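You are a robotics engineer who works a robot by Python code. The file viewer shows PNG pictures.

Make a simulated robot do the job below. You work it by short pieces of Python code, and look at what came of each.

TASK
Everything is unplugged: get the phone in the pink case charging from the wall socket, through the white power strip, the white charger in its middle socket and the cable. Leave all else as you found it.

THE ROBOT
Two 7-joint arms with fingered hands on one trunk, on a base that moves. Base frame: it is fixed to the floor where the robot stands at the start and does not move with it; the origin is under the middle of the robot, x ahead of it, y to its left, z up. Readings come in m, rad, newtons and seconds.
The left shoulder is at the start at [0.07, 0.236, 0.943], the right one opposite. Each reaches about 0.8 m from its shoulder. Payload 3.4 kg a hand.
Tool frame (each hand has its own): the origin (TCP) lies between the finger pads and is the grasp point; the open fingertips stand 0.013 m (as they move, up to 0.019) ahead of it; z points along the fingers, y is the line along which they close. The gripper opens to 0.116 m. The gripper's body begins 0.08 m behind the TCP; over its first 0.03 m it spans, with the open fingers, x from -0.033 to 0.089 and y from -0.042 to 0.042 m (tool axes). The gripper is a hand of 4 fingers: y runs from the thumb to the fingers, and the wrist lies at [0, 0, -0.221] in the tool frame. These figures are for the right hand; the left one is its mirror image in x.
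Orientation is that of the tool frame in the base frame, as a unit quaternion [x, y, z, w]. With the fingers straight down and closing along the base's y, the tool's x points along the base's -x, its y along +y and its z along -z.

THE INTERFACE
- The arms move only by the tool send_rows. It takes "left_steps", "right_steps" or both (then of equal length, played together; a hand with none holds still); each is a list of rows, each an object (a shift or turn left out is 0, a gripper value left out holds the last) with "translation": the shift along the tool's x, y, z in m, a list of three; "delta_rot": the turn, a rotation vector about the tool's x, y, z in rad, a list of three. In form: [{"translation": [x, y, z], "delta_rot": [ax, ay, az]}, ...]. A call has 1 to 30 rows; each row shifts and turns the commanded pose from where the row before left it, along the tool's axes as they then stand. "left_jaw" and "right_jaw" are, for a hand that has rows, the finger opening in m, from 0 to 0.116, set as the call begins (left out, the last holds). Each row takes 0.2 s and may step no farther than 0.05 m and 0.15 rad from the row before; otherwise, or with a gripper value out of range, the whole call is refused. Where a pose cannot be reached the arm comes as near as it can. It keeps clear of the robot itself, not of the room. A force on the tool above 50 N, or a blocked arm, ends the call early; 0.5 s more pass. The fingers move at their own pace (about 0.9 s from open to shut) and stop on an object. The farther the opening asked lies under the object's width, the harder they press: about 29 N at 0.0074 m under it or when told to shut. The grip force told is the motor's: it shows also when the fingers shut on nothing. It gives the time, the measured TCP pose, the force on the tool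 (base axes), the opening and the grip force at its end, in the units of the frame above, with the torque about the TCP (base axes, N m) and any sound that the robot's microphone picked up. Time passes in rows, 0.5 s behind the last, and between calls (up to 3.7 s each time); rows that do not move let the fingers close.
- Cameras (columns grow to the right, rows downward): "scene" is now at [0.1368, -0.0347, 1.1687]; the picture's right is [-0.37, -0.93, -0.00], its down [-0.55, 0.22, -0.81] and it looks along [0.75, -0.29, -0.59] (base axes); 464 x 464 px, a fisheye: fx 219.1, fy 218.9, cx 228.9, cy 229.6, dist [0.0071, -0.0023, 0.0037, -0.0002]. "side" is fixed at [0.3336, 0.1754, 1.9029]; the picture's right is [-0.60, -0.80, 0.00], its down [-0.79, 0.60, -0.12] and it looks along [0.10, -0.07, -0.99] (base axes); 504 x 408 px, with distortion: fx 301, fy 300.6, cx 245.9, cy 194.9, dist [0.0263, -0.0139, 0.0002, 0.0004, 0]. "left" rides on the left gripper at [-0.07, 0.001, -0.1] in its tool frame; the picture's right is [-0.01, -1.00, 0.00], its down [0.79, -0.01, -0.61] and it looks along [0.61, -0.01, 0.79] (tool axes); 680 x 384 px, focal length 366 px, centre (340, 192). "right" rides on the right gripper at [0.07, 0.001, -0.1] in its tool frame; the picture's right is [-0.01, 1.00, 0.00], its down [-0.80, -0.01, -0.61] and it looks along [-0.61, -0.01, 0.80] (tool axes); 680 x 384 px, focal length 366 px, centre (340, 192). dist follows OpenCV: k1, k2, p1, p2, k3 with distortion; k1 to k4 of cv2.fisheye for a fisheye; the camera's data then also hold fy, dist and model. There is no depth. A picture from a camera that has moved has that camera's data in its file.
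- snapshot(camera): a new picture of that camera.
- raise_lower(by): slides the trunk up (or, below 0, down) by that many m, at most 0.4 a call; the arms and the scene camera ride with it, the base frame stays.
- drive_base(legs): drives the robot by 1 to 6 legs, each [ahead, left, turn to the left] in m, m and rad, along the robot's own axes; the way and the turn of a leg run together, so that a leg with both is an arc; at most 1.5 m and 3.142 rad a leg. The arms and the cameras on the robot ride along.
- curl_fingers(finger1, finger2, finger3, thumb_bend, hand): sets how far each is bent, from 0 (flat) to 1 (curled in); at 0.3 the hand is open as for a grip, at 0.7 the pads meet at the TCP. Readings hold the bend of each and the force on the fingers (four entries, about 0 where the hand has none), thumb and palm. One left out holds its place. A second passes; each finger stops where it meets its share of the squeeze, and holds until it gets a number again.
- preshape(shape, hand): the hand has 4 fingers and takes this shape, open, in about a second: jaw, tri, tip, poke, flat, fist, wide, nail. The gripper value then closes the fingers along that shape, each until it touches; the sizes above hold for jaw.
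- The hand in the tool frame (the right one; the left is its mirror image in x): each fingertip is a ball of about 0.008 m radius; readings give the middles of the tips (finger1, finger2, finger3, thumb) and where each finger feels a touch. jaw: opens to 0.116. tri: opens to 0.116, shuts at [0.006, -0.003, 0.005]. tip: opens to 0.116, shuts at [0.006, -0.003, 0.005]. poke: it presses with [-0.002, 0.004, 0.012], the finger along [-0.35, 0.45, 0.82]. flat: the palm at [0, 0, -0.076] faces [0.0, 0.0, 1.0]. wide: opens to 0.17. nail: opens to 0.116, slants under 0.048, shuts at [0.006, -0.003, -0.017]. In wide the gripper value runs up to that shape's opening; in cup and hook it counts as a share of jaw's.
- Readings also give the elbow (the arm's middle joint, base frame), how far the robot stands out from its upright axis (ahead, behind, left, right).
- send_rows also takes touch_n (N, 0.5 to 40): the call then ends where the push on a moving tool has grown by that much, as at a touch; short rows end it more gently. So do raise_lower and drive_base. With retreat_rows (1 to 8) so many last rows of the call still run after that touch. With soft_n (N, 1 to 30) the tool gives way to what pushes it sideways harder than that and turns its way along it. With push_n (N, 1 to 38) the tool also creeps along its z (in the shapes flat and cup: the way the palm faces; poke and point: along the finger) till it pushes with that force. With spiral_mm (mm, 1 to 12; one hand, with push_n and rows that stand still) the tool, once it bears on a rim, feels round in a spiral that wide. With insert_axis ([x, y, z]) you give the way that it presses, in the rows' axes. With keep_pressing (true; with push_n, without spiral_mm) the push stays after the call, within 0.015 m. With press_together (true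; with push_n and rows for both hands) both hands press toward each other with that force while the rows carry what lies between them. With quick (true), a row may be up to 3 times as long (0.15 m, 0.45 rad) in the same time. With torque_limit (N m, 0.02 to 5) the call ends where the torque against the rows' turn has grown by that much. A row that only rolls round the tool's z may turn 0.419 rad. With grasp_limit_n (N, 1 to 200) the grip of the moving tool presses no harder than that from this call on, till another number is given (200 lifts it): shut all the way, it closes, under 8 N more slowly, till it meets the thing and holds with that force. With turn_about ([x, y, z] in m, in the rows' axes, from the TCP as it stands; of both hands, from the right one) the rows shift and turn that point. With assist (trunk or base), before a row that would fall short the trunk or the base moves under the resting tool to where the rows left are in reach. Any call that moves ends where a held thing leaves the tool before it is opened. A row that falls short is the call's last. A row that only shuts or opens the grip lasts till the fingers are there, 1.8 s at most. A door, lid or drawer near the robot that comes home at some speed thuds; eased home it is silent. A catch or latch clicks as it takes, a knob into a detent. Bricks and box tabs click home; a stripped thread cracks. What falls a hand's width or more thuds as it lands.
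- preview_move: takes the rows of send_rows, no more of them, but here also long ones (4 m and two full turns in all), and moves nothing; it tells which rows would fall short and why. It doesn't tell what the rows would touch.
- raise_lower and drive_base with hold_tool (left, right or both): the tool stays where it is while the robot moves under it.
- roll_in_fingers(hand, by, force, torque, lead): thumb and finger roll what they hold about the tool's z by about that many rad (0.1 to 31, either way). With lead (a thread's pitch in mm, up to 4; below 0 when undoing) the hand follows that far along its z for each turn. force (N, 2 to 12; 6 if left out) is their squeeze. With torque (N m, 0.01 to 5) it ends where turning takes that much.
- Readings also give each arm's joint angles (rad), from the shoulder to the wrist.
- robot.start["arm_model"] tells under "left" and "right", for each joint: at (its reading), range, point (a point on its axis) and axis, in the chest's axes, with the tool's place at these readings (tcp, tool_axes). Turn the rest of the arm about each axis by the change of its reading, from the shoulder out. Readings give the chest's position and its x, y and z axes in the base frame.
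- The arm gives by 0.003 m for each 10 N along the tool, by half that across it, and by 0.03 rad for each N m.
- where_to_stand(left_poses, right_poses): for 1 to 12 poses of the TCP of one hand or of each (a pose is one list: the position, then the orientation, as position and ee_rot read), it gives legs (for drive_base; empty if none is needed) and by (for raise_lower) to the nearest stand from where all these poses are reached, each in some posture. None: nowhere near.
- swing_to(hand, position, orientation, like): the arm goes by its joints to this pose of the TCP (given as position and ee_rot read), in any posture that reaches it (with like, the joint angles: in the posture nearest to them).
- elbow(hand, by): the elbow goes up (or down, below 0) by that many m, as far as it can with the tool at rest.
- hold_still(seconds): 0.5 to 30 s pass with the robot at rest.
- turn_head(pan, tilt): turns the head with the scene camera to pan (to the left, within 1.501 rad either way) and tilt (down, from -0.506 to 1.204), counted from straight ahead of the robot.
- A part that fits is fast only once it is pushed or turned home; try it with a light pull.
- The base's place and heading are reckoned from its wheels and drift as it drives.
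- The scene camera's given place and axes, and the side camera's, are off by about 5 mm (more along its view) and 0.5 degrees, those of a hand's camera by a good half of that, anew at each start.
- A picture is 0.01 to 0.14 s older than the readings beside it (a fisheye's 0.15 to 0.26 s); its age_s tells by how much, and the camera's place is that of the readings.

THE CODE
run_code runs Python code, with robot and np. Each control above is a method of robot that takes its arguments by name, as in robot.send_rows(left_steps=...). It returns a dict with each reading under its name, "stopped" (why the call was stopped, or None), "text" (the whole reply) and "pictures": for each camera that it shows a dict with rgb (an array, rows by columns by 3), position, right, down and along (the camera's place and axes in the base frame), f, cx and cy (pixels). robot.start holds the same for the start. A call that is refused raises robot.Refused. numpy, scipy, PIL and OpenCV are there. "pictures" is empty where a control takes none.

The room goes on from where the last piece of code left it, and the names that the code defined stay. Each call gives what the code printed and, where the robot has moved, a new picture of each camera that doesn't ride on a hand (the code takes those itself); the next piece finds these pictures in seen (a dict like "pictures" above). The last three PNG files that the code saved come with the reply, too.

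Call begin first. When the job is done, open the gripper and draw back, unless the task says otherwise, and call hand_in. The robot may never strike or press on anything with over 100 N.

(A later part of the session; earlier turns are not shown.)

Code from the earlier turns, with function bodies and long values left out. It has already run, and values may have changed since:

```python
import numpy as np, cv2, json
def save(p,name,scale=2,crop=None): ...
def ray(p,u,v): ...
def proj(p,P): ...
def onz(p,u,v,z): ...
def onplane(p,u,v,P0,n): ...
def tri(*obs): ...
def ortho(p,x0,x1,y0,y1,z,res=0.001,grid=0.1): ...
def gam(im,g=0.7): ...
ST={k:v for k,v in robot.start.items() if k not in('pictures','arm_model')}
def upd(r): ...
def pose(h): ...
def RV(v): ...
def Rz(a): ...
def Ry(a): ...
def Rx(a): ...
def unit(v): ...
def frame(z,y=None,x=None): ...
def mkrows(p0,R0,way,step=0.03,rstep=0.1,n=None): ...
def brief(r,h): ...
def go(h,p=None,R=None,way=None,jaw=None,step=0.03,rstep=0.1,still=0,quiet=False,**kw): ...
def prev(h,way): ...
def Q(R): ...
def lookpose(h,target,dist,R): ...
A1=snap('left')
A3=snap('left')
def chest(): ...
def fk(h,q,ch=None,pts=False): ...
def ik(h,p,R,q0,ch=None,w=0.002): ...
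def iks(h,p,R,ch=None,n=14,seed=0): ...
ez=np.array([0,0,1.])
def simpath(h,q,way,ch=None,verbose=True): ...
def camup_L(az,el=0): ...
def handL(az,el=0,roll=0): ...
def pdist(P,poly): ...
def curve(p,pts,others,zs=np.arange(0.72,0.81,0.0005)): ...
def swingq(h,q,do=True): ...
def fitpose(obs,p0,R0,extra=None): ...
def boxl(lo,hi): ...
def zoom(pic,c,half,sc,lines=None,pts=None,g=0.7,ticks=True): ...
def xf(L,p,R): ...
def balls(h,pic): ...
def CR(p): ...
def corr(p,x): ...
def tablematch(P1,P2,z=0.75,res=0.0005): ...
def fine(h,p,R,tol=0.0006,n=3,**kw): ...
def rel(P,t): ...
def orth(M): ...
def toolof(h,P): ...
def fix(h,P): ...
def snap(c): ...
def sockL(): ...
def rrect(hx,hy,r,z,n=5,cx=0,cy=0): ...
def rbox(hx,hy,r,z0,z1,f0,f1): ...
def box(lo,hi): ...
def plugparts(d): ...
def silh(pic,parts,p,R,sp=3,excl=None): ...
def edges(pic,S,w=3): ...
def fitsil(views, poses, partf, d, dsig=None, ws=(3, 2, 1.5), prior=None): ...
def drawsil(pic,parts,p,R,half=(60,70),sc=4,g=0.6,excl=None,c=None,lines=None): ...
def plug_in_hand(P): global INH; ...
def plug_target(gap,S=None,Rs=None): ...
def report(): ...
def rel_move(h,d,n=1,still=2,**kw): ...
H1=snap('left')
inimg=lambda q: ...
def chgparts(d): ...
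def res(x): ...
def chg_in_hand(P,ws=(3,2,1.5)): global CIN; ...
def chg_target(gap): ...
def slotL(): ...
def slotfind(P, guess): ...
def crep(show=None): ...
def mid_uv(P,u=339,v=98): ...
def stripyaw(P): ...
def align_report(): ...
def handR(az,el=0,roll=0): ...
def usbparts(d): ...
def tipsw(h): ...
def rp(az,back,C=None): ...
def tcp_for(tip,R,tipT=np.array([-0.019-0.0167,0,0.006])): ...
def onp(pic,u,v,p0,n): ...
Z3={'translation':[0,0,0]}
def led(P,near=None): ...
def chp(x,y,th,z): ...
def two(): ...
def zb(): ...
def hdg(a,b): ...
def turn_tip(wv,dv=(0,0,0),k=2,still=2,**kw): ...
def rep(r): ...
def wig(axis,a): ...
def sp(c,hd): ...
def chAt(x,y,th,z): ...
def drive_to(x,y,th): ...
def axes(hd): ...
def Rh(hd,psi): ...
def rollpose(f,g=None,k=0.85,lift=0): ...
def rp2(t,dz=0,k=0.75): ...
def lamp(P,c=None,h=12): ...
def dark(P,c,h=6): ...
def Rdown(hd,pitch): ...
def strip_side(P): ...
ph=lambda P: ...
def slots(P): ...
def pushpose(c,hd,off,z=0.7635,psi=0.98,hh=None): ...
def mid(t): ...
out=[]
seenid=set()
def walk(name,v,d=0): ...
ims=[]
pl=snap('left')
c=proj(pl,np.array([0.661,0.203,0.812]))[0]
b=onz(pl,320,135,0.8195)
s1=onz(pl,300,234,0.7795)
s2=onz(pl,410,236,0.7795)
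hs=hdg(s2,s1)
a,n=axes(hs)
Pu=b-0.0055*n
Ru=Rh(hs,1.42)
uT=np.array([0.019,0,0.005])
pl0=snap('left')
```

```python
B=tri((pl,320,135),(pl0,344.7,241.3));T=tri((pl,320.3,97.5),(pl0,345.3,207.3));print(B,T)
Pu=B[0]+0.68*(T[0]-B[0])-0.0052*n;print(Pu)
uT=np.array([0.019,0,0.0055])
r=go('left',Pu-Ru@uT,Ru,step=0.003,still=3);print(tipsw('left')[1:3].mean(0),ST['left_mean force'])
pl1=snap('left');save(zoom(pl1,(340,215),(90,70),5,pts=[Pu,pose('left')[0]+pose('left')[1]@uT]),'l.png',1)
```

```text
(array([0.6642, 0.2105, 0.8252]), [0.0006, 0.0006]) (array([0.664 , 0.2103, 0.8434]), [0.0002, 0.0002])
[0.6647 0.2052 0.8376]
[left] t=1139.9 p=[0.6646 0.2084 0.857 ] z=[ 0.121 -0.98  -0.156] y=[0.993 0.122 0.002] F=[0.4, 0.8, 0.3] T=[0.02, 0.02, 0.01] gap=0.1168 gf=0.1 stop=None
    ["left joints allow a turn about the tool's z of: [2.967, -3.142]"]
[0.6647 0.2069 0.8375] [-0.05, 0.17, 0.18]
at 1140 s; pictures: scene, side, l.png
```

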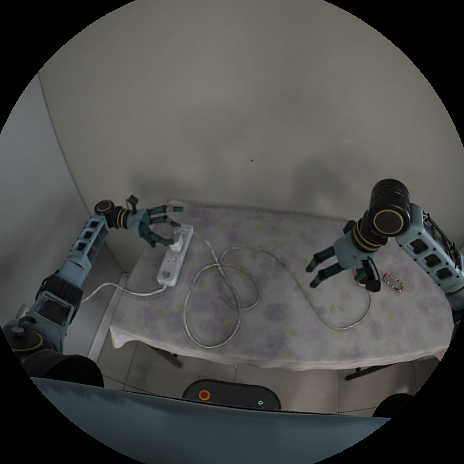

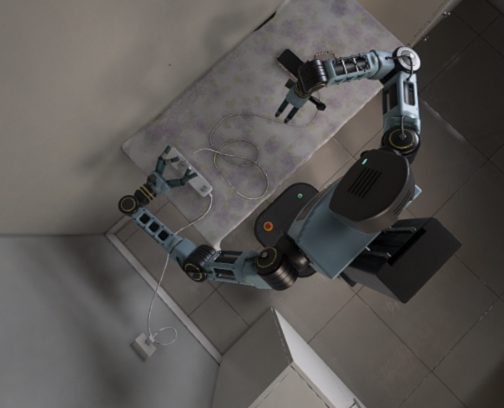

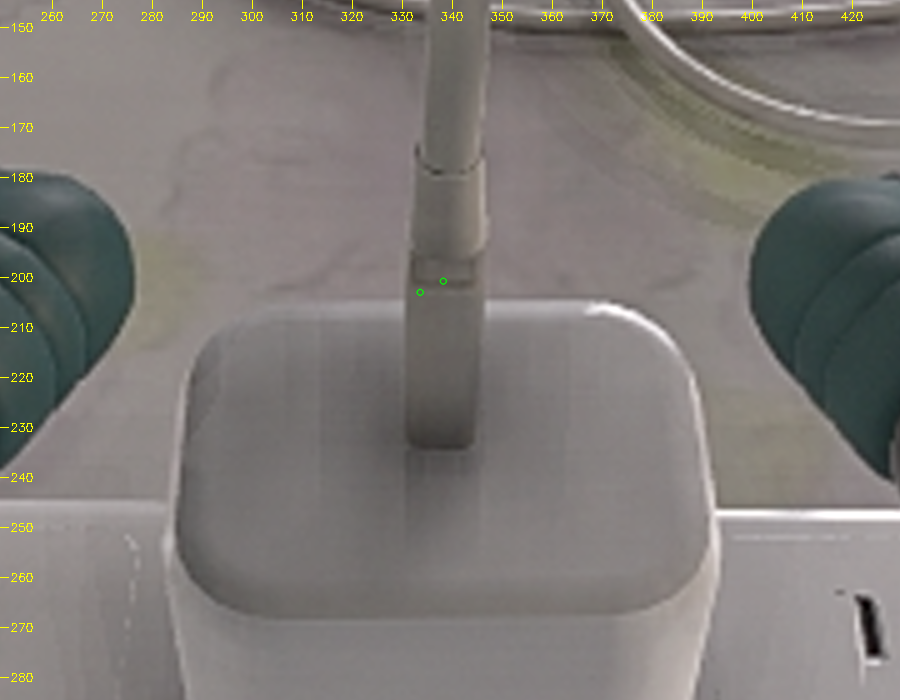

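```python
sa=dark(pl,(399.5,191.5),5);sb=dark(pl0,(433.3,279.3),7);print(sa,sb,tri((pl,*sa),(pl0,*sb)))
sa=dark(pl,(400,213.5),6);sb=dark(pl0,(436.7,314),8);print(sa,sb,tri((pl,*sa),(pl0,*sb)))
print('text',tri((pl,320.3,186.5),(pl0,344,304)))
print('bottom edge',tri((pl,321,220),(pl0,342.7,327.3)))
print('top edge',tri((pl,320.5,156.5),(pl0,344.7,277.5)))
save(zoom(pl0,(380,280),(100,75),5),'l.png',1)
```

```text
(np.float64(399.03495411052535), np.float64(191.48506151142354)) (np.float64(433.1659635437395), np.float64(278.5899864682002)) (array([0.624 , 0.1946, 0.7827]), [0.0005, 0.0005])
(np.float64(400.2307371928363), np.float64(213.38458975426903)) (np.float64(436.82639756402256), np.float64(313.9443316677077)) (array([0.6231, 0.2119, 0.783 ]), [0.0005, 0.0005])
text (array([0.6619, 0.2253, 0.8074]), [0.0004, 0.0004])
bottom edge (array([0.6623, 0.2239, 0.7841]), [0.0005, 0.0005])
top edge (array([0.6621, 0.2235, 0.8227]), [0.0002, 0.0002])
at 1140 s; pictures: l.png
```

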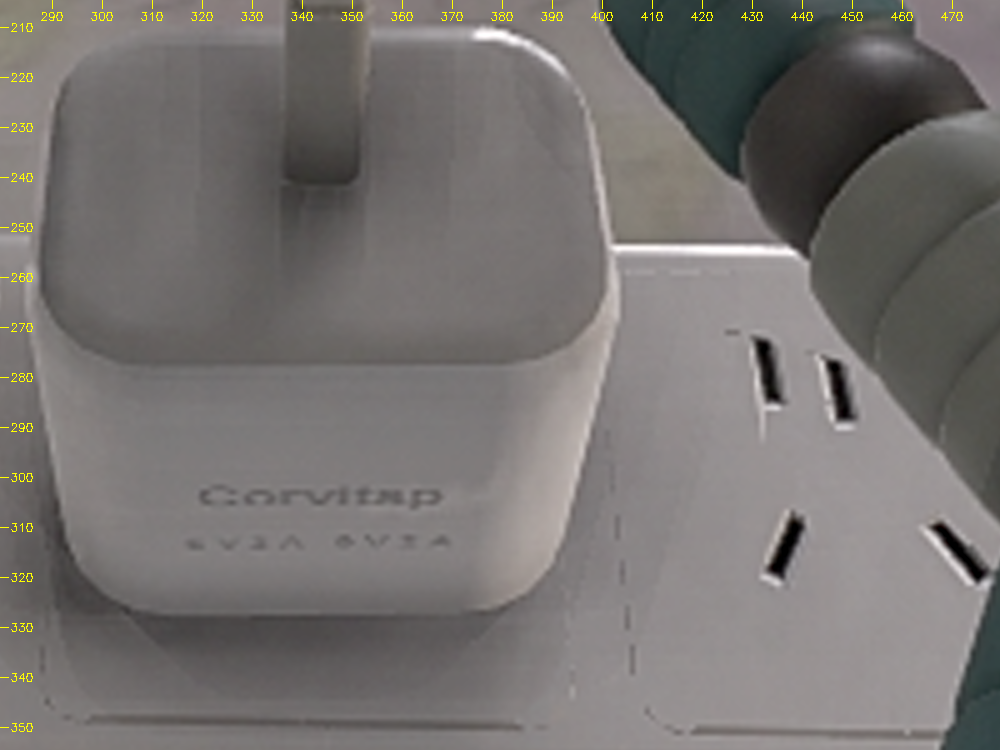

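```python
r=rel_move('left',[0,0,-0.0015],1,2)
pl1=snap('left')
r=upd(robot.curl_fingers(hand='left',finger2=0.72,finger3=0.72));brief(r,'left');print(ST['left_finger forces'],ST['left_bend'],ST.get('left_touch'))
if min(ST['left_finger forces'][1:3])<1:
    r=upd(robot.hold_still(seconds=0.8));print(ST['left_finger forces'],ST['left_bend'],ST.get('left_touch'))
ims=[zoom(pl1,(340,225),(45,55),3),zoom(snap('left'),(340,225),(45,55),3)];p1=pose('left')[0].copy()
if min(ST['left_finger forces'][1:3])>2:
    for i in range(4):
        r=rel_move('left',[0,0,-0.0015],1,2);f=ST['left_force'][2]
        print('down',(pose('left')[0]-p1).round(4),ST['left_mean force'],ST['left_finger forces'],r.get('heard'))
        ims.append(zoom(snap('left'),(340,225),(45,55),3))
        if f>9 or r['stopped'] or (pose('left')[0]-p1)[2]<-0.0035:break
save(np.hstack(ims),'l.png',1)
```

```text
[left] t=1140.6 p=[0.6644 0.2079 0.8565] z=[ 0.121 -0.98  -0.156] y=[0.993 0.122 0.002] F=[-0.8, 0.9, -0.8] T=[0.01, 0.0, -0.03] gap=0.1168 gf=0.0 stop=None
    ["left joints allow a turn about the tool's z of: [2.967, -3.142]"]
[left] t=1142.0 p=[0.6643 0.2079 0.8565] z=[ 0.121 -0.98  -0.156] y=[0.993 0.122 0.002] F=[0.0, -0.3, 0.4] T=[0.0, -0.01, 0.01] gap=0.1168 gf=1.0 stop=None
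[0.1, 0.8, 1.1, 0.0, 0.0, 0.0] [0.3, 0.69, 0.69, 0.27] [None, [0.0186, 0.0027, 0.0043], [0.0176, -0.0032, 0.0036], None]
[0.0, 5.1, 5.2, 0.1, 0.0, 0.0] [0.3, 0.7, 0.69, 0.27] [None, [0.0194, 0.0017, 0.0041], [0.019, -0.0029, 0.0049], None]
[left] t=1143.4 p=[0.6647 0.2078 0.8562] z=[ 0.123 -0.98  -0.156] y=[0.992 0.124 0.004] F=[0.7, 0.2, 4.6] T=[-0.03, -0.03, -0.02] gap=0.1168 gf=5.6 stop=None
    ["left joints allow a turn about the tool's z of: [2.967, -3.142]"]
down [0.001  0.0015 0.0005] [0.81, 0.11, 3.33] [0.0, 5.8, 5.2, 0.0, 0.0, 0.1] None
[left] t=1144.1 p=[0.6656 0.2072 0.8533] z=[ 0.123 -0.98  -0.158] y=[0.992 0.124 0.002] F=[0.0, -0.7, 2.9] T=[0.02, -0.02, -0.02] gap=0.1168 gf=3.9 stop=None
    ["left joints allow a turn about the tool's z of: [2.967, -3.142]"]
down [ 0.0019  0.0009 -0.0024] [0.0, -0.05, 2.44] [0.0, 4.2, 3.9, 0.1, 0.0, 0.0] None
[left] t=1144.9 p=[0.6656 0.2072 0.8528] z=[ 0.123 -0.98  -0.156] y=[0.992 0.124 0.004] F=[0.4, -0.5, 5.1] T=[0.01, 0.0, 0.02] gap=0.1168 gf=4.4 stop=None
    ["left joints allow a turn about the tool's z of: [2.967, -3.142]"]
down [ 0.0019  0.0009 -0.0029] [-0.03, 0.12, 4.19] [0.0, 4.5, 4.0, 0.0, 0.0, 0.1] None
[left] t=1145.6 p=[0.665  0.2085 0.8517] z=[ 0.121 -0.98  -0.156] y=[0.993 0.122 0.002] F=[0.4, 0.8, 3.9] T=[-0.03, 0.04, -0.01] gap=0.1168 gf=4.6 stop=None
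    ["left joints allow a turn about the tool's z of: [2.967, -3.142]"]
down [ 0.0013  0.0022 -0.004 ] [0.24, -0.34, 4.42] [0.1, 4.5, 4.1, 0.0, 0.1, 0.0] None
at 1146 s; pictures: scene, side, l.png
```

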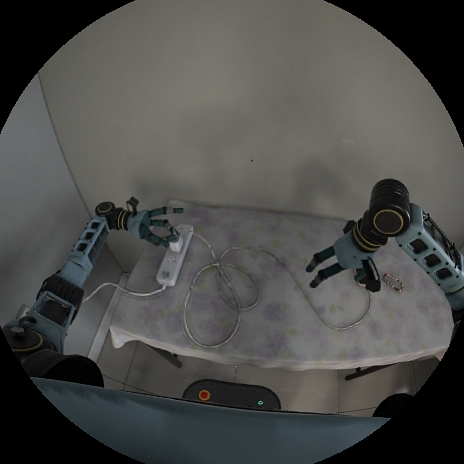

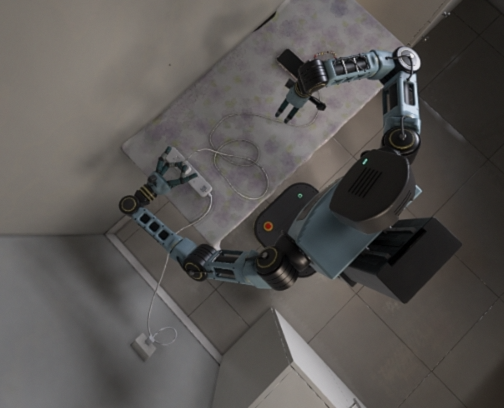

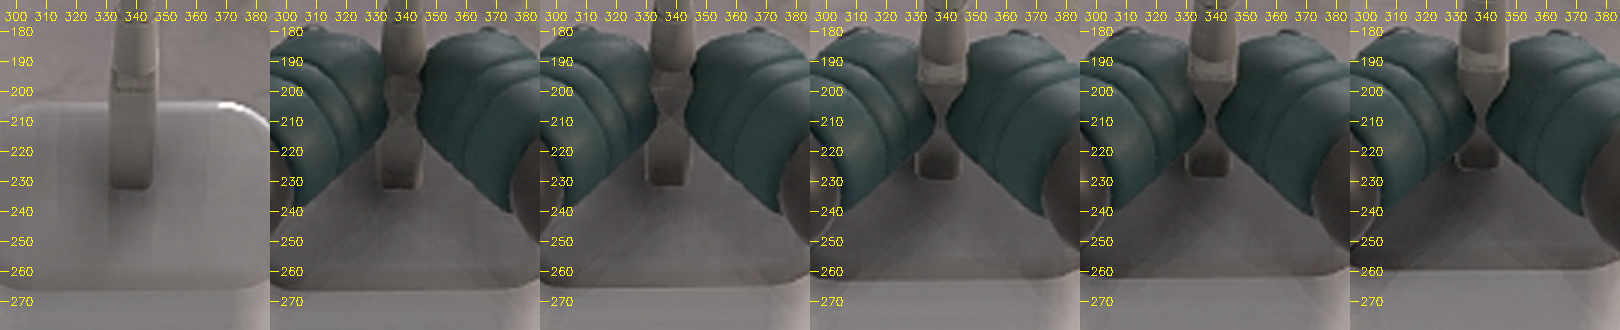

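```python
r=upd(robot.curl_fingers(hand='left',finger2=0.64,finger3=0.64))
r=rel_move('left',-0.003*n+0.004*ez,2,1)
r=upd(robot.curl_fingers(hand='left',finger2=0.76,finger3=0.76));r=upd(robot.hold_still(seconds=0.6));print(ST['left_finger forces'],ST['left_bend'],ST.get('left_touch'),ST['left_mean force'])
ims=[zoom(snap('left'),(340,225),(40,55),3)];p1=pose('left')[0].copy()
if min(ST['left_finger forces'][1:3])>2:
    for i in range(6):
        r=rel_move('left',[0,0,-0.0025],1,2);f=ST['left_force'][2]
        print('down',(pose('left')[0]-p1).round(4),ST['left_mean force'],ST['left_finger forces'],ST.get('left_touch'),r.get('heard'))
        ims.append(zoom(snap('left'),(340,225),(40,55),3))
        if f>16 or r['stopped']:break
save(np.hstack(ims),'l.png',1)
```

```text
[left] t=1147.5 p=[0.6647 0.2054 0.8546] z=[ 0.122 -0.98  -0.157] y=[0.992 0.123 0.001] F=[-0.2, 0.0, 0.3] T=[-0.01, 0.01, 0.02] gap=0.1168 gf=0.2 stop=None
    ["left joints allow a turn about the tool's z of: [2.967, -3.142]"]
[0.1, 4.8, 5.1, 0.0, 0.0, 0.0] [0.3, 0.71, 0.7, 0.27] [None, [0.019, 0.0024, 0.0007], [0.0194, -0.0033, 0.0012], None] [-0.25, 0.39, 0.27]
[left] t=1149.7 p=[0.6658 0.2041 0.8538] z=[ 0.123 -0.98  -0.158] y=[0.992 0.124 0.002] F=[-0.4, -0.1, 4.0] T=[0.03, 0.0, 0.0] gap=0.1168 gf=4.9 stop=None
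    ["left joints allow a turn about the tool's z of: [2.967, -3.142]"]
down [ 0.0009  0.0005 -0.0012] [0.51, -0.2, 2.97] [0.0, 5.0, 5.2, 0.0, 0.1, 0.0] [None, [0.019, 0.0027, 0.0006], [0.0186, -0.0027, 0.0011], None] None
[left] t=1150.4 p=[0.666  0.2045 0.8508] z=[ 0.123 -0.98  -0.158] y=[0.992 0.124 0.002] F=[0.1, -0.1, 3.9] T=[0.03, 0.0, -0.02] gap=0.1168 gf=3.9 stop=None
    ["left joints allow a turn about the tool's z of: [2.967, -3.142]"]
down [ 0.0011  0.0009 -0.0042] [0.37, -0.87, 4.07] [0.0, 4.5, 4.4, 0.1, 0.1, 0.0] [None, [0.0185, 0.0028, 0.0007], [0.0185, -0.0034, 0.0017], None] None
[left] t=1151.1 p=[0.6655 0.2046 0.8485] z=[ 0.123 -0.98  -0.158] y=[0.992 0.124 0.002] F=[0.2, -0.4, 5.2] T=[-0.01, 0.02, 0.02] gap=0.1168 gf=5.0 stop=None
    ["left joints allow a turn about the tool's z of: [2.967, -3.142]"]
down [ 0.0006  0.001  -0.0065] [0.2, -0.65, 4.75] [0.1, 4.8, 4.8, 0.0, 0.0, 0.0] [None, [0.0189, 0.0024, 0.0022], [0.0198, -0.0038, 0.0008], None] None
[left] t=1152.0 p=[0.6654 0.2041 0.847 ] z=[ 0.125 -0.98  -0.156] y=[0.992 0.126 0.002] F=[-0.9, -2.0, 7.3] T=[0.01, -0.01, 0.03] gap=0.1168 gf=6.0 stop=None
    ["left joints allow a turn about the tool's z of: [2.967, -3.142]"]
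down [ 0.0005  0.0005 -0.008 ] [-0.46, -1.16, 5.11] [0.0, 5.9, 6.0, 0.0, 0.0, 0.1] [None, [0.0204, 0.003, -0.0014], [0.021, -0.006, -0.0013], None] None
[left] t=1152.8 p=[0.6635 0.2059 0.8449] z=[ 0.125 -0.98  -0.155] y=[0.992 0.126 0.006] F=[-1.0, 0.1, 14.8] T=[0.11, 0.08, -0.01] gap=0.1168 gf=10.2 stop=None
    ["left joints allow a turn about the tool's z of: [2.967, -3.142]"]
down [-0.0014  0.0023 -0.0101] [-1.19, 0.83, 14.58] [0.0, 9.1, 10.3, 0.1, 0.1, 0.0] [None, [0.0226, 0.0044, -0.0003], [0.0229, -0.0053, 0.0008], None] None
[left] t=1154.0 p=[0.6659 0.2036 0.8457] z=[ 0.121 -0.98  -0.159] y=[0.993 0.122 0.006] F=[-0.3, -2.6, 25.6] T=[-0.09, 0.13, -0.07] gap=0.1168 gf=11.1 stop=None
    ["left joints allow a turn about the tool's z of: [2.967, -3.142]"]
down [ 0.001  -0.     -0.0093] [-1.2, -2.94, 19.92] [0.0, 10.1, 12.9, 0.0, 0.0, 0.0] [None, [0.0248, 0.0022, 0.0001], [0.0233, -0.0098, -0.0016], None] None
at 1155 s; pictures: scene, side, l.png
```

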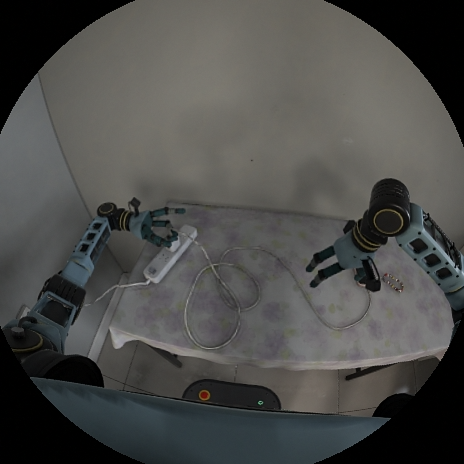

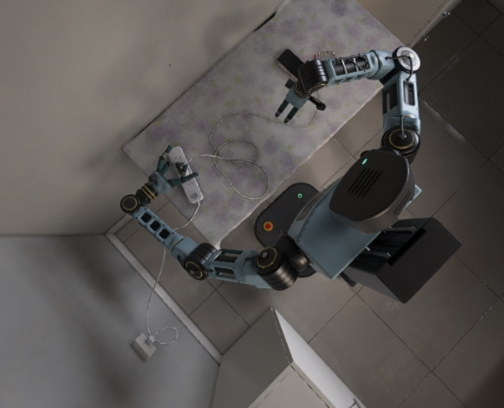

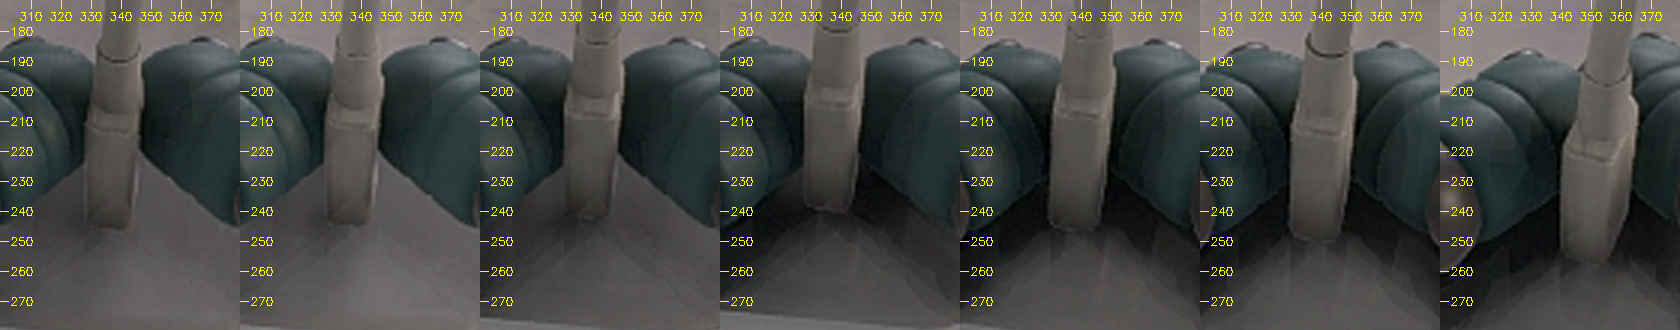

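```python
r=rel_move('left',[0,0,0.005],2,0)
r=upd(robot.curl_fingers(hand='left',finger2=0.45,finger3=0.45));brief(r,'left');print(ST['left_bend'])
r=rel_move('left',0.03*n+0.01*ez,5,0)
r=go('left',np.array([0.645,0.28,0.85]),Rh(0.14,1.4),step=0.01,still=2)
pl=snap('left');print(led(pl));save(gam(pl['rgb'],0.8),'l.png',1.8)
P=snap('side');save(zoom(P,(195,190),(50,55),8),'s.png',1)
```

```text
[left] t=1156.5 p=[0.6668 0.2039 0.8546] z=[ 0.126 -0.981 -0.15 ] y=[0.992 0.127 0.007] F=[-0.9, 0.2, -0.4] T=[-0.03, -0.01, 0.04] gap=0.1168 gf=0.1 stop=None
    ["left joints allow a turn about the tool's z of: [2.967, -3.142]"]
[left] t=1157.8 p=[0.6668 0.2041 0.8547] z=[ 0.126 -0.981 -0.15 ] y=[0.992 0.127 0.007] F=[0.1, 0.2, 0.4] T=[0.02, 0.01, -0.01] gap=0.1168 gf=0.0 stop=None
[0.3, 0.55, 0.52, 0.27]
[left] t=1159.4 p=[0.6633 0.2337 0.8631] z=[ 0.126 -0.981 -0.15 ] y=[0.992 0.127 0.007] F=[0.2, 0.0, 0.2] T=[0.02, 0.01, -0.02] gap=0.1168 gf=0.0 stop=None
    ["left joints allow a turn about the tool's z of: [2.967, -3.142]"]
[left] t=1161.3 p=[0.6444 0.279  0.8494] z=[ 0.13  -0.978 -0.163] y=[0.991 0.131 0.002] F=[0.2, 1.0, -0.5] T=[0.01, -0.01, 0.0] gap=0.1168 gf=0.2 stop=None
    ["left joints allow a turn about the tool's z of: [2.793, -3.316]"]
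None
at 1161 s; pictures: scene, side, l.png, s.png
```

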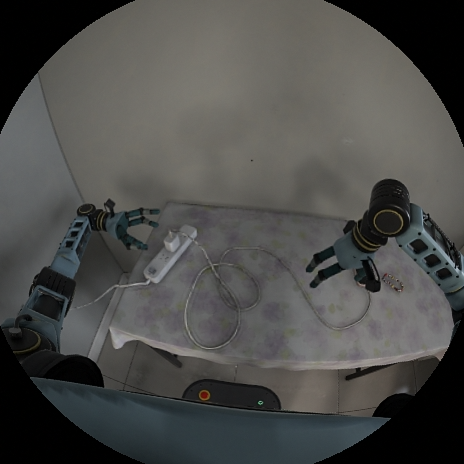

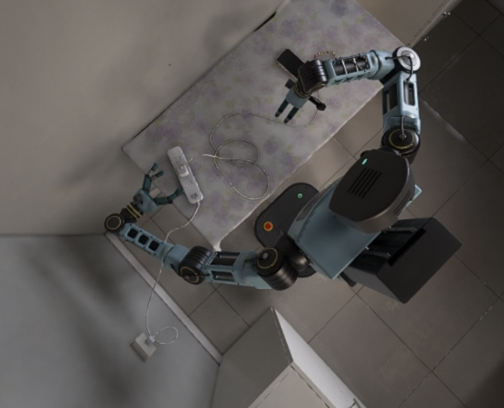

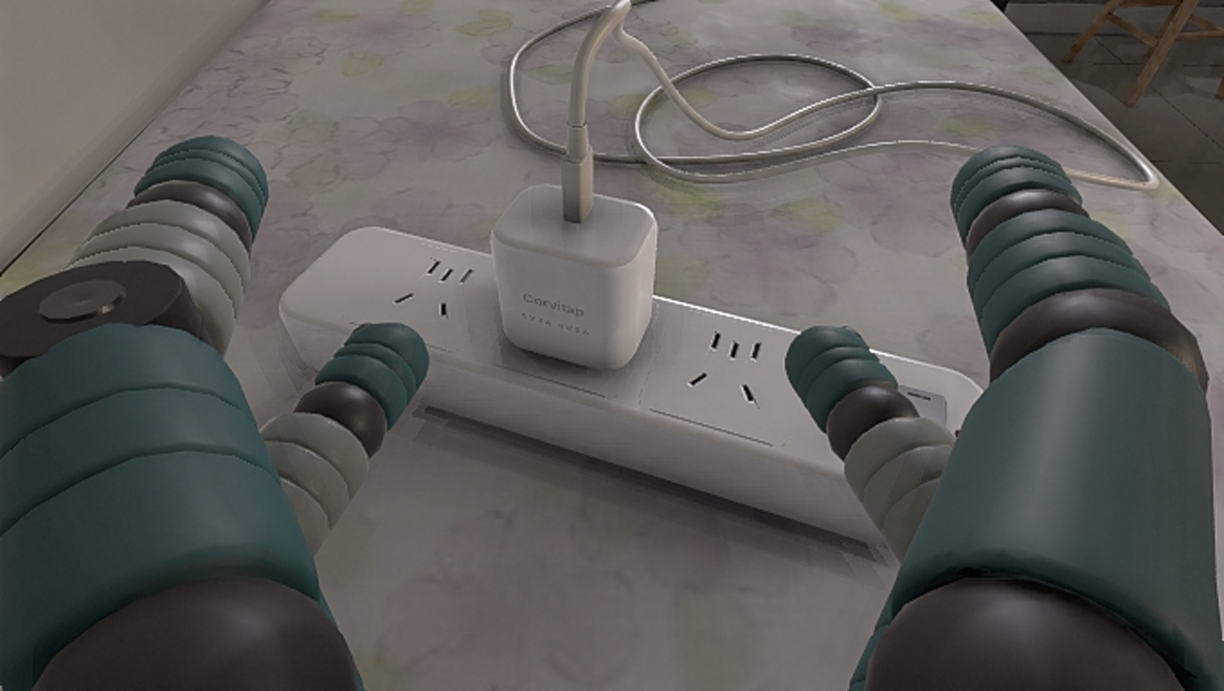

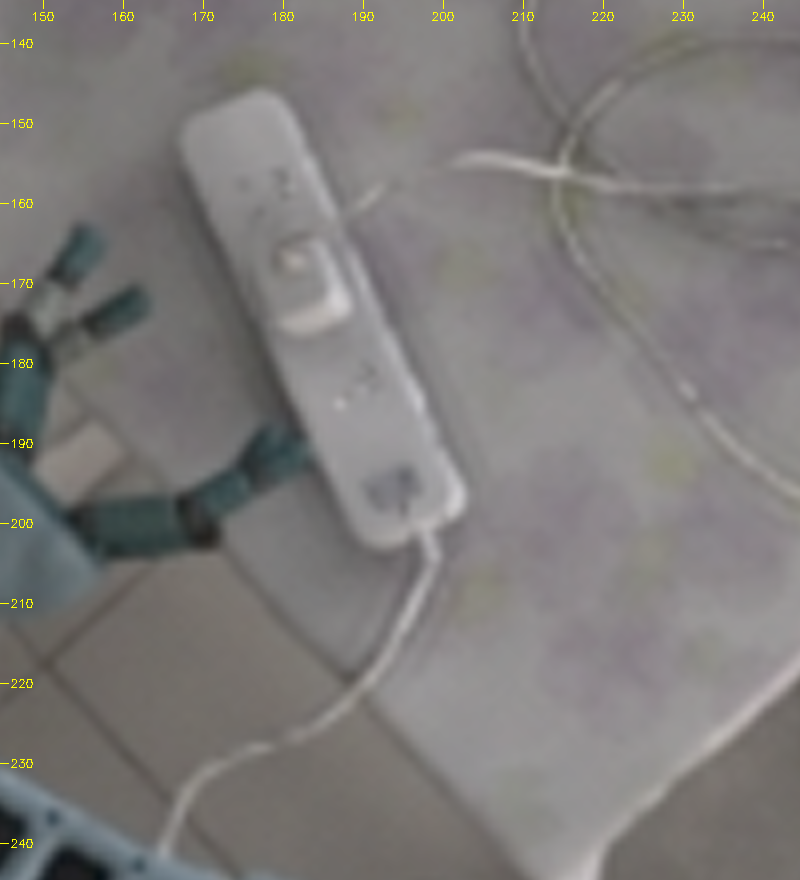

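```python
S0=robot.start['pictures']['side']
save(np.hstack([zoom(S0,(215,135),(100,130),3,g=0.7),zoom(P,(215,135),(100,130),3,g=0.7)]),'s.png',1)
def shift(u,v,h=11):
    f=lambda Q_:cv2.GaussianBlur((Q_['rgb'][...,1].astype(np.float32)-Q_['rgb'][...,2].astype(np.float32))/ (Q_['rgb'].astype(np.float32).mean(2)+1),(0,0),1)
    A=f(S0)[v-h:v+h,u-h:u+h];B=f(P)[v-h-7:v+h+7,u-h-7:u+h+7];m=cv2.matchTemplate(B,A,cv2.TM_CCOEFF_NORMED);_,mx,_,l=cv2.minMaxLoc(m);return (l[0]-7,l[1]-7),round(mx,2)
for uv in [(150,148),(185,128),(220,95),(250,70),(225,205),(300,25),(330,20)]:print(uv,shift(*uv))
```

```text
(150, 148) ((1, 1), 0.92)
(185, 128) ((1, 0), 0.94)
(220, 95) ((1, 0), 0.98)
(250, 70) ((0, 1), 0.96)
(225, 205) ((0, -1), 0.84)
(300, 25) ((0, 0), 0.98)
(330, 20) ((0, 0), 0.98)
at 1161 s; pictures: s.png
```

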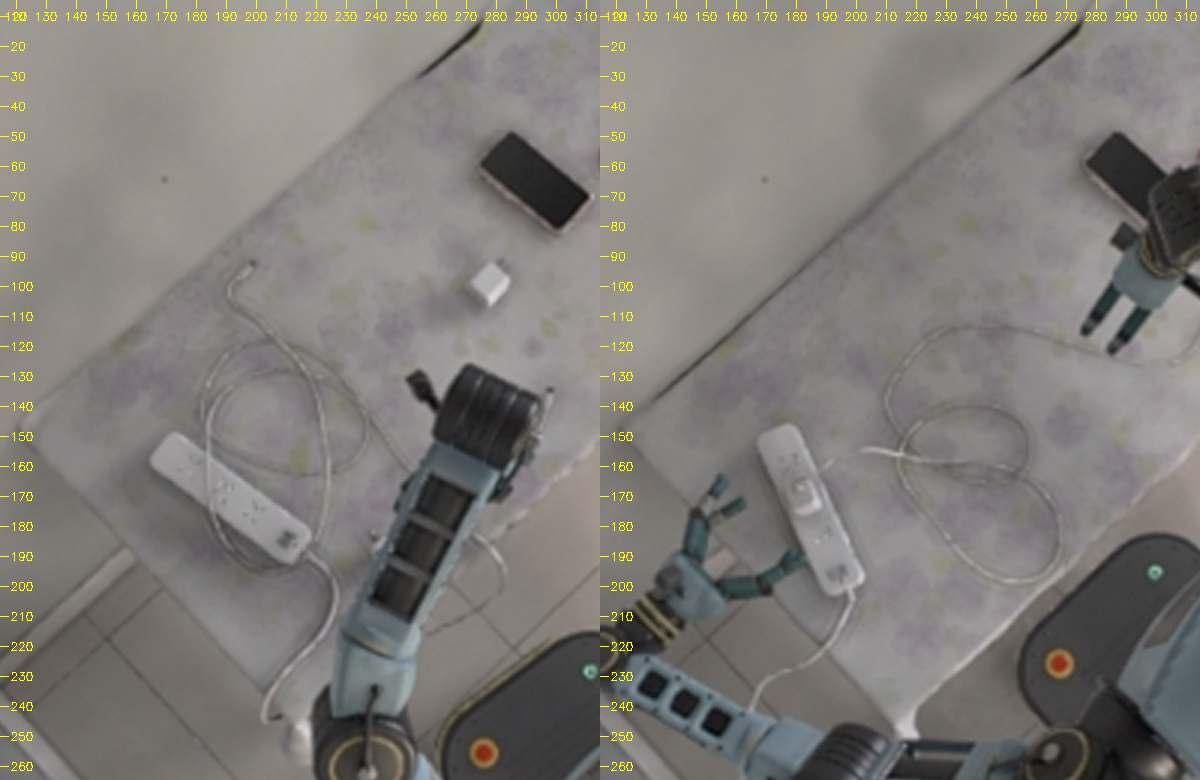

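```python
c1=onz(P,173.3,148,0.78);c2=onz(P,196.7,200.5,0.78);print(c1,c2,hdg(c2,c1),(c1+c2)/2)
cS=((c1+c2)/2)[:2]+np.array([0.006,-0.009]);hS=hdg(c2,c1)
r=go('left',np.array([0.62,0.31,0.86]),Rh(0.05,1.1),step=0.015)
for i in range(3):
    r=upd(robot.curl_fingers(hand='left',finger1=0.73,thumb_bend=0.72,finger2=0.45,finger3=0.45))
    if ST['left_bend'][0]>0.69 and ST['left_bend'][3]>0.69:break
print(ST['left_fingertips'])
r=go('left',way=[pushpose(cS,hS,0.04,0.83,0.95,0.0),pushpose(cS,hS,0.033,0.79,hh=0.0)],still=2);print(tipsw('left'))
pl=snap('left');save(gam(pl['rgb'],0.8),'l.png',1.5);print(led(pl),cS,hS)
```

```text
[0.754  0.2073 0.78  ] [0.5364 0.2539 0.78  ] -0.21062526687011757 [0.6452 0.2306 0.78  ]
[left] t=1163.3 p=[0.6219 0.3101 0.8603] z=[ 0.047 -0.89  -0.454] y=[ 0.999  0.053 -0.001] F=[-0.8, 0.0, 0.5] T=[-0.02, 0.02, 0.0] gap=0.1168 gf=0.0 stop=None
    ["left joints allow a turn about the tool's z of: [2.967, -3.142]"]
[[-0.0182, 0.0085, 0.0047], [0.0182, 0.044, 0.0051], [0.0196, -0.0439, 0.0051], [-0.0193, -0.0056, 0.0045]]
[left] t=1167.3 p=[0.6212 0.2916 0.8073] z=[-0.003 -0.825 -0.566] y=[ 1.    -0.004  0.001] F=[0.4, -0.9, 0.0] T=[0.04, 0.01, 0.02] gap=0.0 gf=0.1 stop=None
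    ["left joints allow a turn about the tool's z of: [2.793, -3.142]"]
[[0.6279 0.2773 0.8203]
 [0.6652 0.2975 0.7894]
 [0.5773 0.2987 0.7882]
 [0.6155 0.277  0.8207]]
(array([503.1 ,  91.12]), array([0.5485, 0.2445, 0.781 ]), 49, array([52., 13., 11.])) [0.6512 0.2216] -0.21062526687011757
at 1167 s; pictures: scene, side, l.png
```

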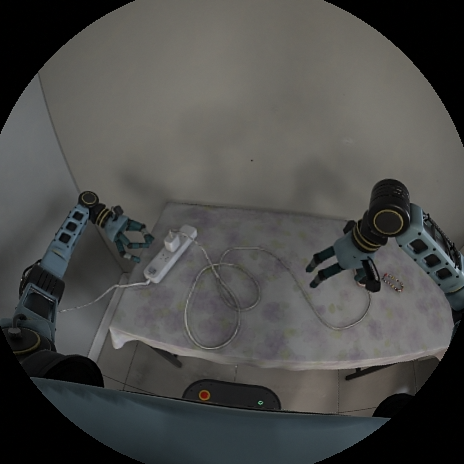

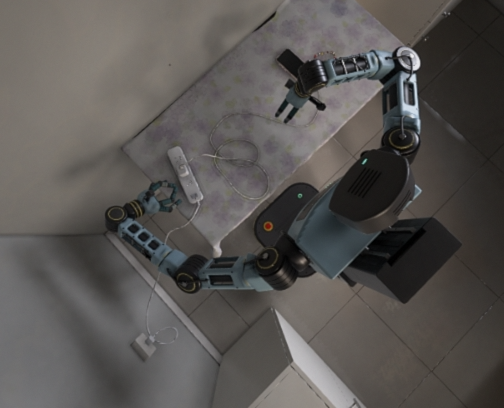

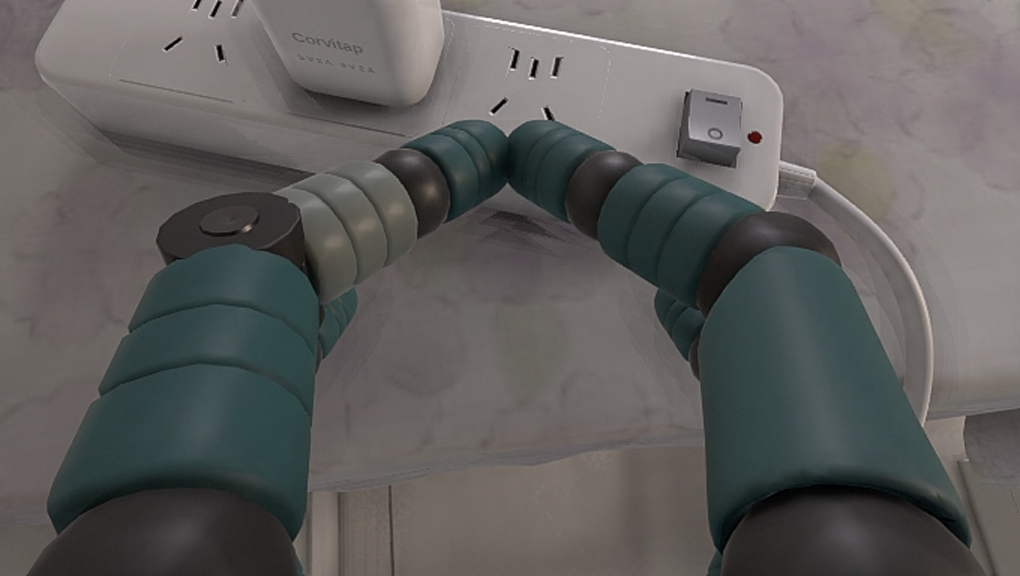

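```python
cS=np.array([0.651,0.2225]);hS=-0.21
r=go('left',way=[pushpose(cS,hS,0.026,0.772,hh=0.0),pushpose(cS,hS,0.022,hh=0.0)],step=0.006,still=1)
r=go('left',way=[pushpose((0.655,0.206),0.14,0.0)],step=0.0025,rstep=0.02,still=3)
print(ST['left_mean force'],ST['left_finger forces'])
pl=snap('left');print(led(pl));ims=[gam(pl['rgb'],0.8)]
a,n=axes(0.14)
for i in range(4):
    r=rel_move('left',0.006*n+0.001*ez,5,3)
    pl=snap('left');print(ST['left_mean force'],ST['left_finger forces'],led(pl))
ims.append(gam(pl['rgb'],0.8));save(np.hstack(ims),'l.png',1)
```

```text
[left] t=1168.8 p=[0.6192 0.2822 0.7827] z=[-0.001 -0.83  -0.558] y=[ 1.    -0.004  0.004] F=[0.3, -0.1, -0.6] T=[0.03, -0.03, 0.0] gap=0.0 gf=0.0 stop=None
    ["left joints allow a turn about the tool's z of: [2.793, -3.142]"]
[left] t=1174.6 p=[0.605  0.228  0.7815] z=[ 0.116 -0.821 -0.56 ] y=[ 0.989  0.145 -0.007] F=[-0.1, 0.8, 0.0] T=[0.05, 0.0, -0.04] gap=0.0 gf=0.7 stop=None
    ["left joints allow a turn about the tool's z of: [2.967, -2.967]"]
[-0.26, 1.47, 0.15] [0.1, 0.0, 0.7, 0.0, 0.0, 0.1]
(array([517.18,  92.8 ]), array([0.5446, 0.1883, 0.781 ]), 74, array([55., 14., 12.]))
[left] t=1176.4 p=[0.6045 0.2337 0.7818] z=[ 0.117 -0.82  -0.56 ] y=[ 0.989  0.146 -0.007] F=[0.6, 0.4, 1.1] T=[-0.01, 0.0, -0.07] gap=0.0 gf=0.9 stop=None
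    ["left joints allow a turn about the tool's z of: [2.967, -2.967]"]
[0.17, 0.6, -0.11] [0.1, 0.0, 0.7, 0.0, 0.0, 0.1] (array([517.47,  93.75]), array([0.5447, 0.1956, 0.781 ]), 75, array([60., 16., 14.]))
[left] t=1178.1 p=[0.6036 0.2399 0.7836] z=[ 0.118 -0.82  -0.56 ] y=[ 0.989  0.147 -0.008] F=[-0.6, 1.1, 0.5] T=[0.01, -0.01, -0.01] gap=0.0 gf=0.2 stop=None
    ["left joints allow a turn about the tool's z of: [2.967, -2.967]"]
[-0.07, 0.38, 0.02] [0.0, 0.0, 0.4, 0.0, 0.0, 0.1] (array([516.15,  96.16]), array([0.5453, 0.2008, 0.781 ]), 74, array([50., 12., 11.]))
[left] t=1179.8 p=[0.6015 0.2455 0.7843] z=[ 0.118 -0.82  -0.56 ] y=[ 0.989  0.147 -0.008] F=[-0.9, -0.1, -0.4] T=[0.01, -0.02, -0.01] gap=0.0 gf=0.1 stop=None
    ["left joints allow a turn about the tool's z of: [2.967, -2.967]"]
[0.1, -0.26, -0.09] [0.0, 0.0, 0.0, 0.1, 0.0, 0.0] (array([510.56,  91.9 ]), array([0.5441, 0.204 , 0.781 ]), 71, array([51., 12., 11.]))
[left] t=1181.5 p=[0.6015 0.2498 0.7866] z=[ 0.118 -0.82  -0.56 ] y=[ 0.989  0.147 -0.008] F=[-0.7, -0.5, -1.0] T=[0.0, 0.02, -0.02] gap=0.0 gf=0.1 stop=None
    ["left joints allow a turn about the tool's z of: [2.967, -3.142]"]
[-0.34, -0.27, 0.09] [0.1, 0.0, 0.0, 0.0, 0.0, 0.0] (array([507.22,  80.94]), array([0.5461, 0.2048, 0.781 ]), 68, array([55., 15., 14.]))
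at 1182 s; pictures: scene, side, l.png
```

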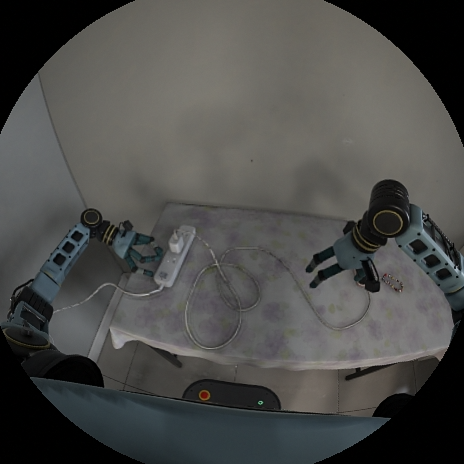

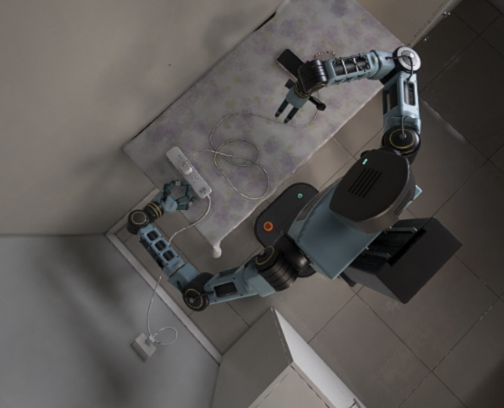

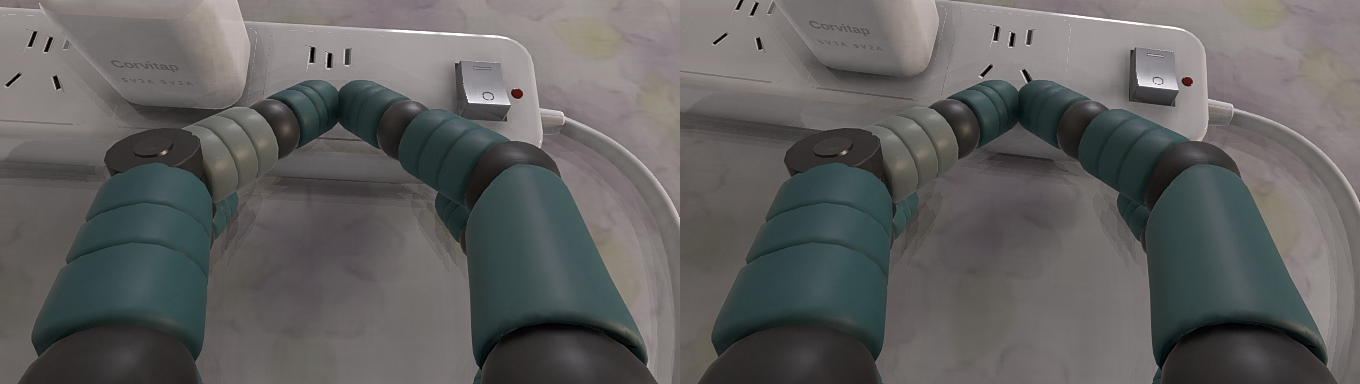

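```python
r=rel_move('left',0.02*n+0.03*ez,4,0)
r=go('left',np.array([0.62,0.31,0.87]),Rh(0.2,1.2),still=1)
r=upd(robot.preshape(shape='jaw',hand='left'))
r=upd(robot.send_rows(left_steps=[Z3]*6,left_jaw=0.116,grasp_limit_n=200));print(ST['left_finger_gap'])
for i in range(5):
    pl=snap('left');print(ST['time_s'],led(pl));r=upd(robot.hold_still(seconds=10)) if i<4 else r
save(gam(pl['rgb'],0.8),'l.png',1.8);c=proj(pl,np.array([0.659,0.2,0.815]))[0];save(zoom(pl,c,(50,60),7),'b.png',1)
P=snap('side');save(zoom(P,(215,190),(110,175),3),'s.png',1)
```

```text
[left] t=1182.8 p=[0.5997 0.2704 0.8153] z=[ 0.118 -0.82  -0.56 ] y=[ 0.989  0.147 -0.008] F=[-0.5, -0.6, 0.4] T=[0.02, -0.04, -0.02] gap=0.0 gf=0.1 stop=None
    ["left joints allow a turn about the tool's z of: [2.967, -2.967]"]
[left] t=1184.1 p=[0.6195 0.3106 0.8702] z=[ 0.181 -0.915 -0.36 ] y=[0.981 0.193 0.005] F=[-0.4, 0.0, -0.1] T=[-0.01, 0.03, 0.0] gap=0.0 gf=0.1 stop=None
    ["left joints allow a turn about the tool's z of: [2.967, -3.142]"]
0.1148
1186.2 (array([477.12, 133.59]), array([0.5457, 0.2033, 0.781 ]), 17, array([45., 16., 16.]))
1196.2 (array([477.12, 133.59]), array([0.5457, 0.2033, 0.781 ]), 17, array([44., 16., 16.]))
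1206.2 (array([477.12, 133.59]), array([0.5457, 0.2033, 0.781 ]), 17, array([48., 18., 18.]))
1216.2 (array([477.25, 133.62]), array([0.5456, 0.2034, 0.781 ]), 16, array([44., 15., 16.]))
1226.2 (array([477.12, 133.59]), array([0.5457, 0.2034, 0.781 ]), 17, array([49., 18., 18.]))
at 1226 s; pictures: scene, side, l.png, b.png, s.png
```

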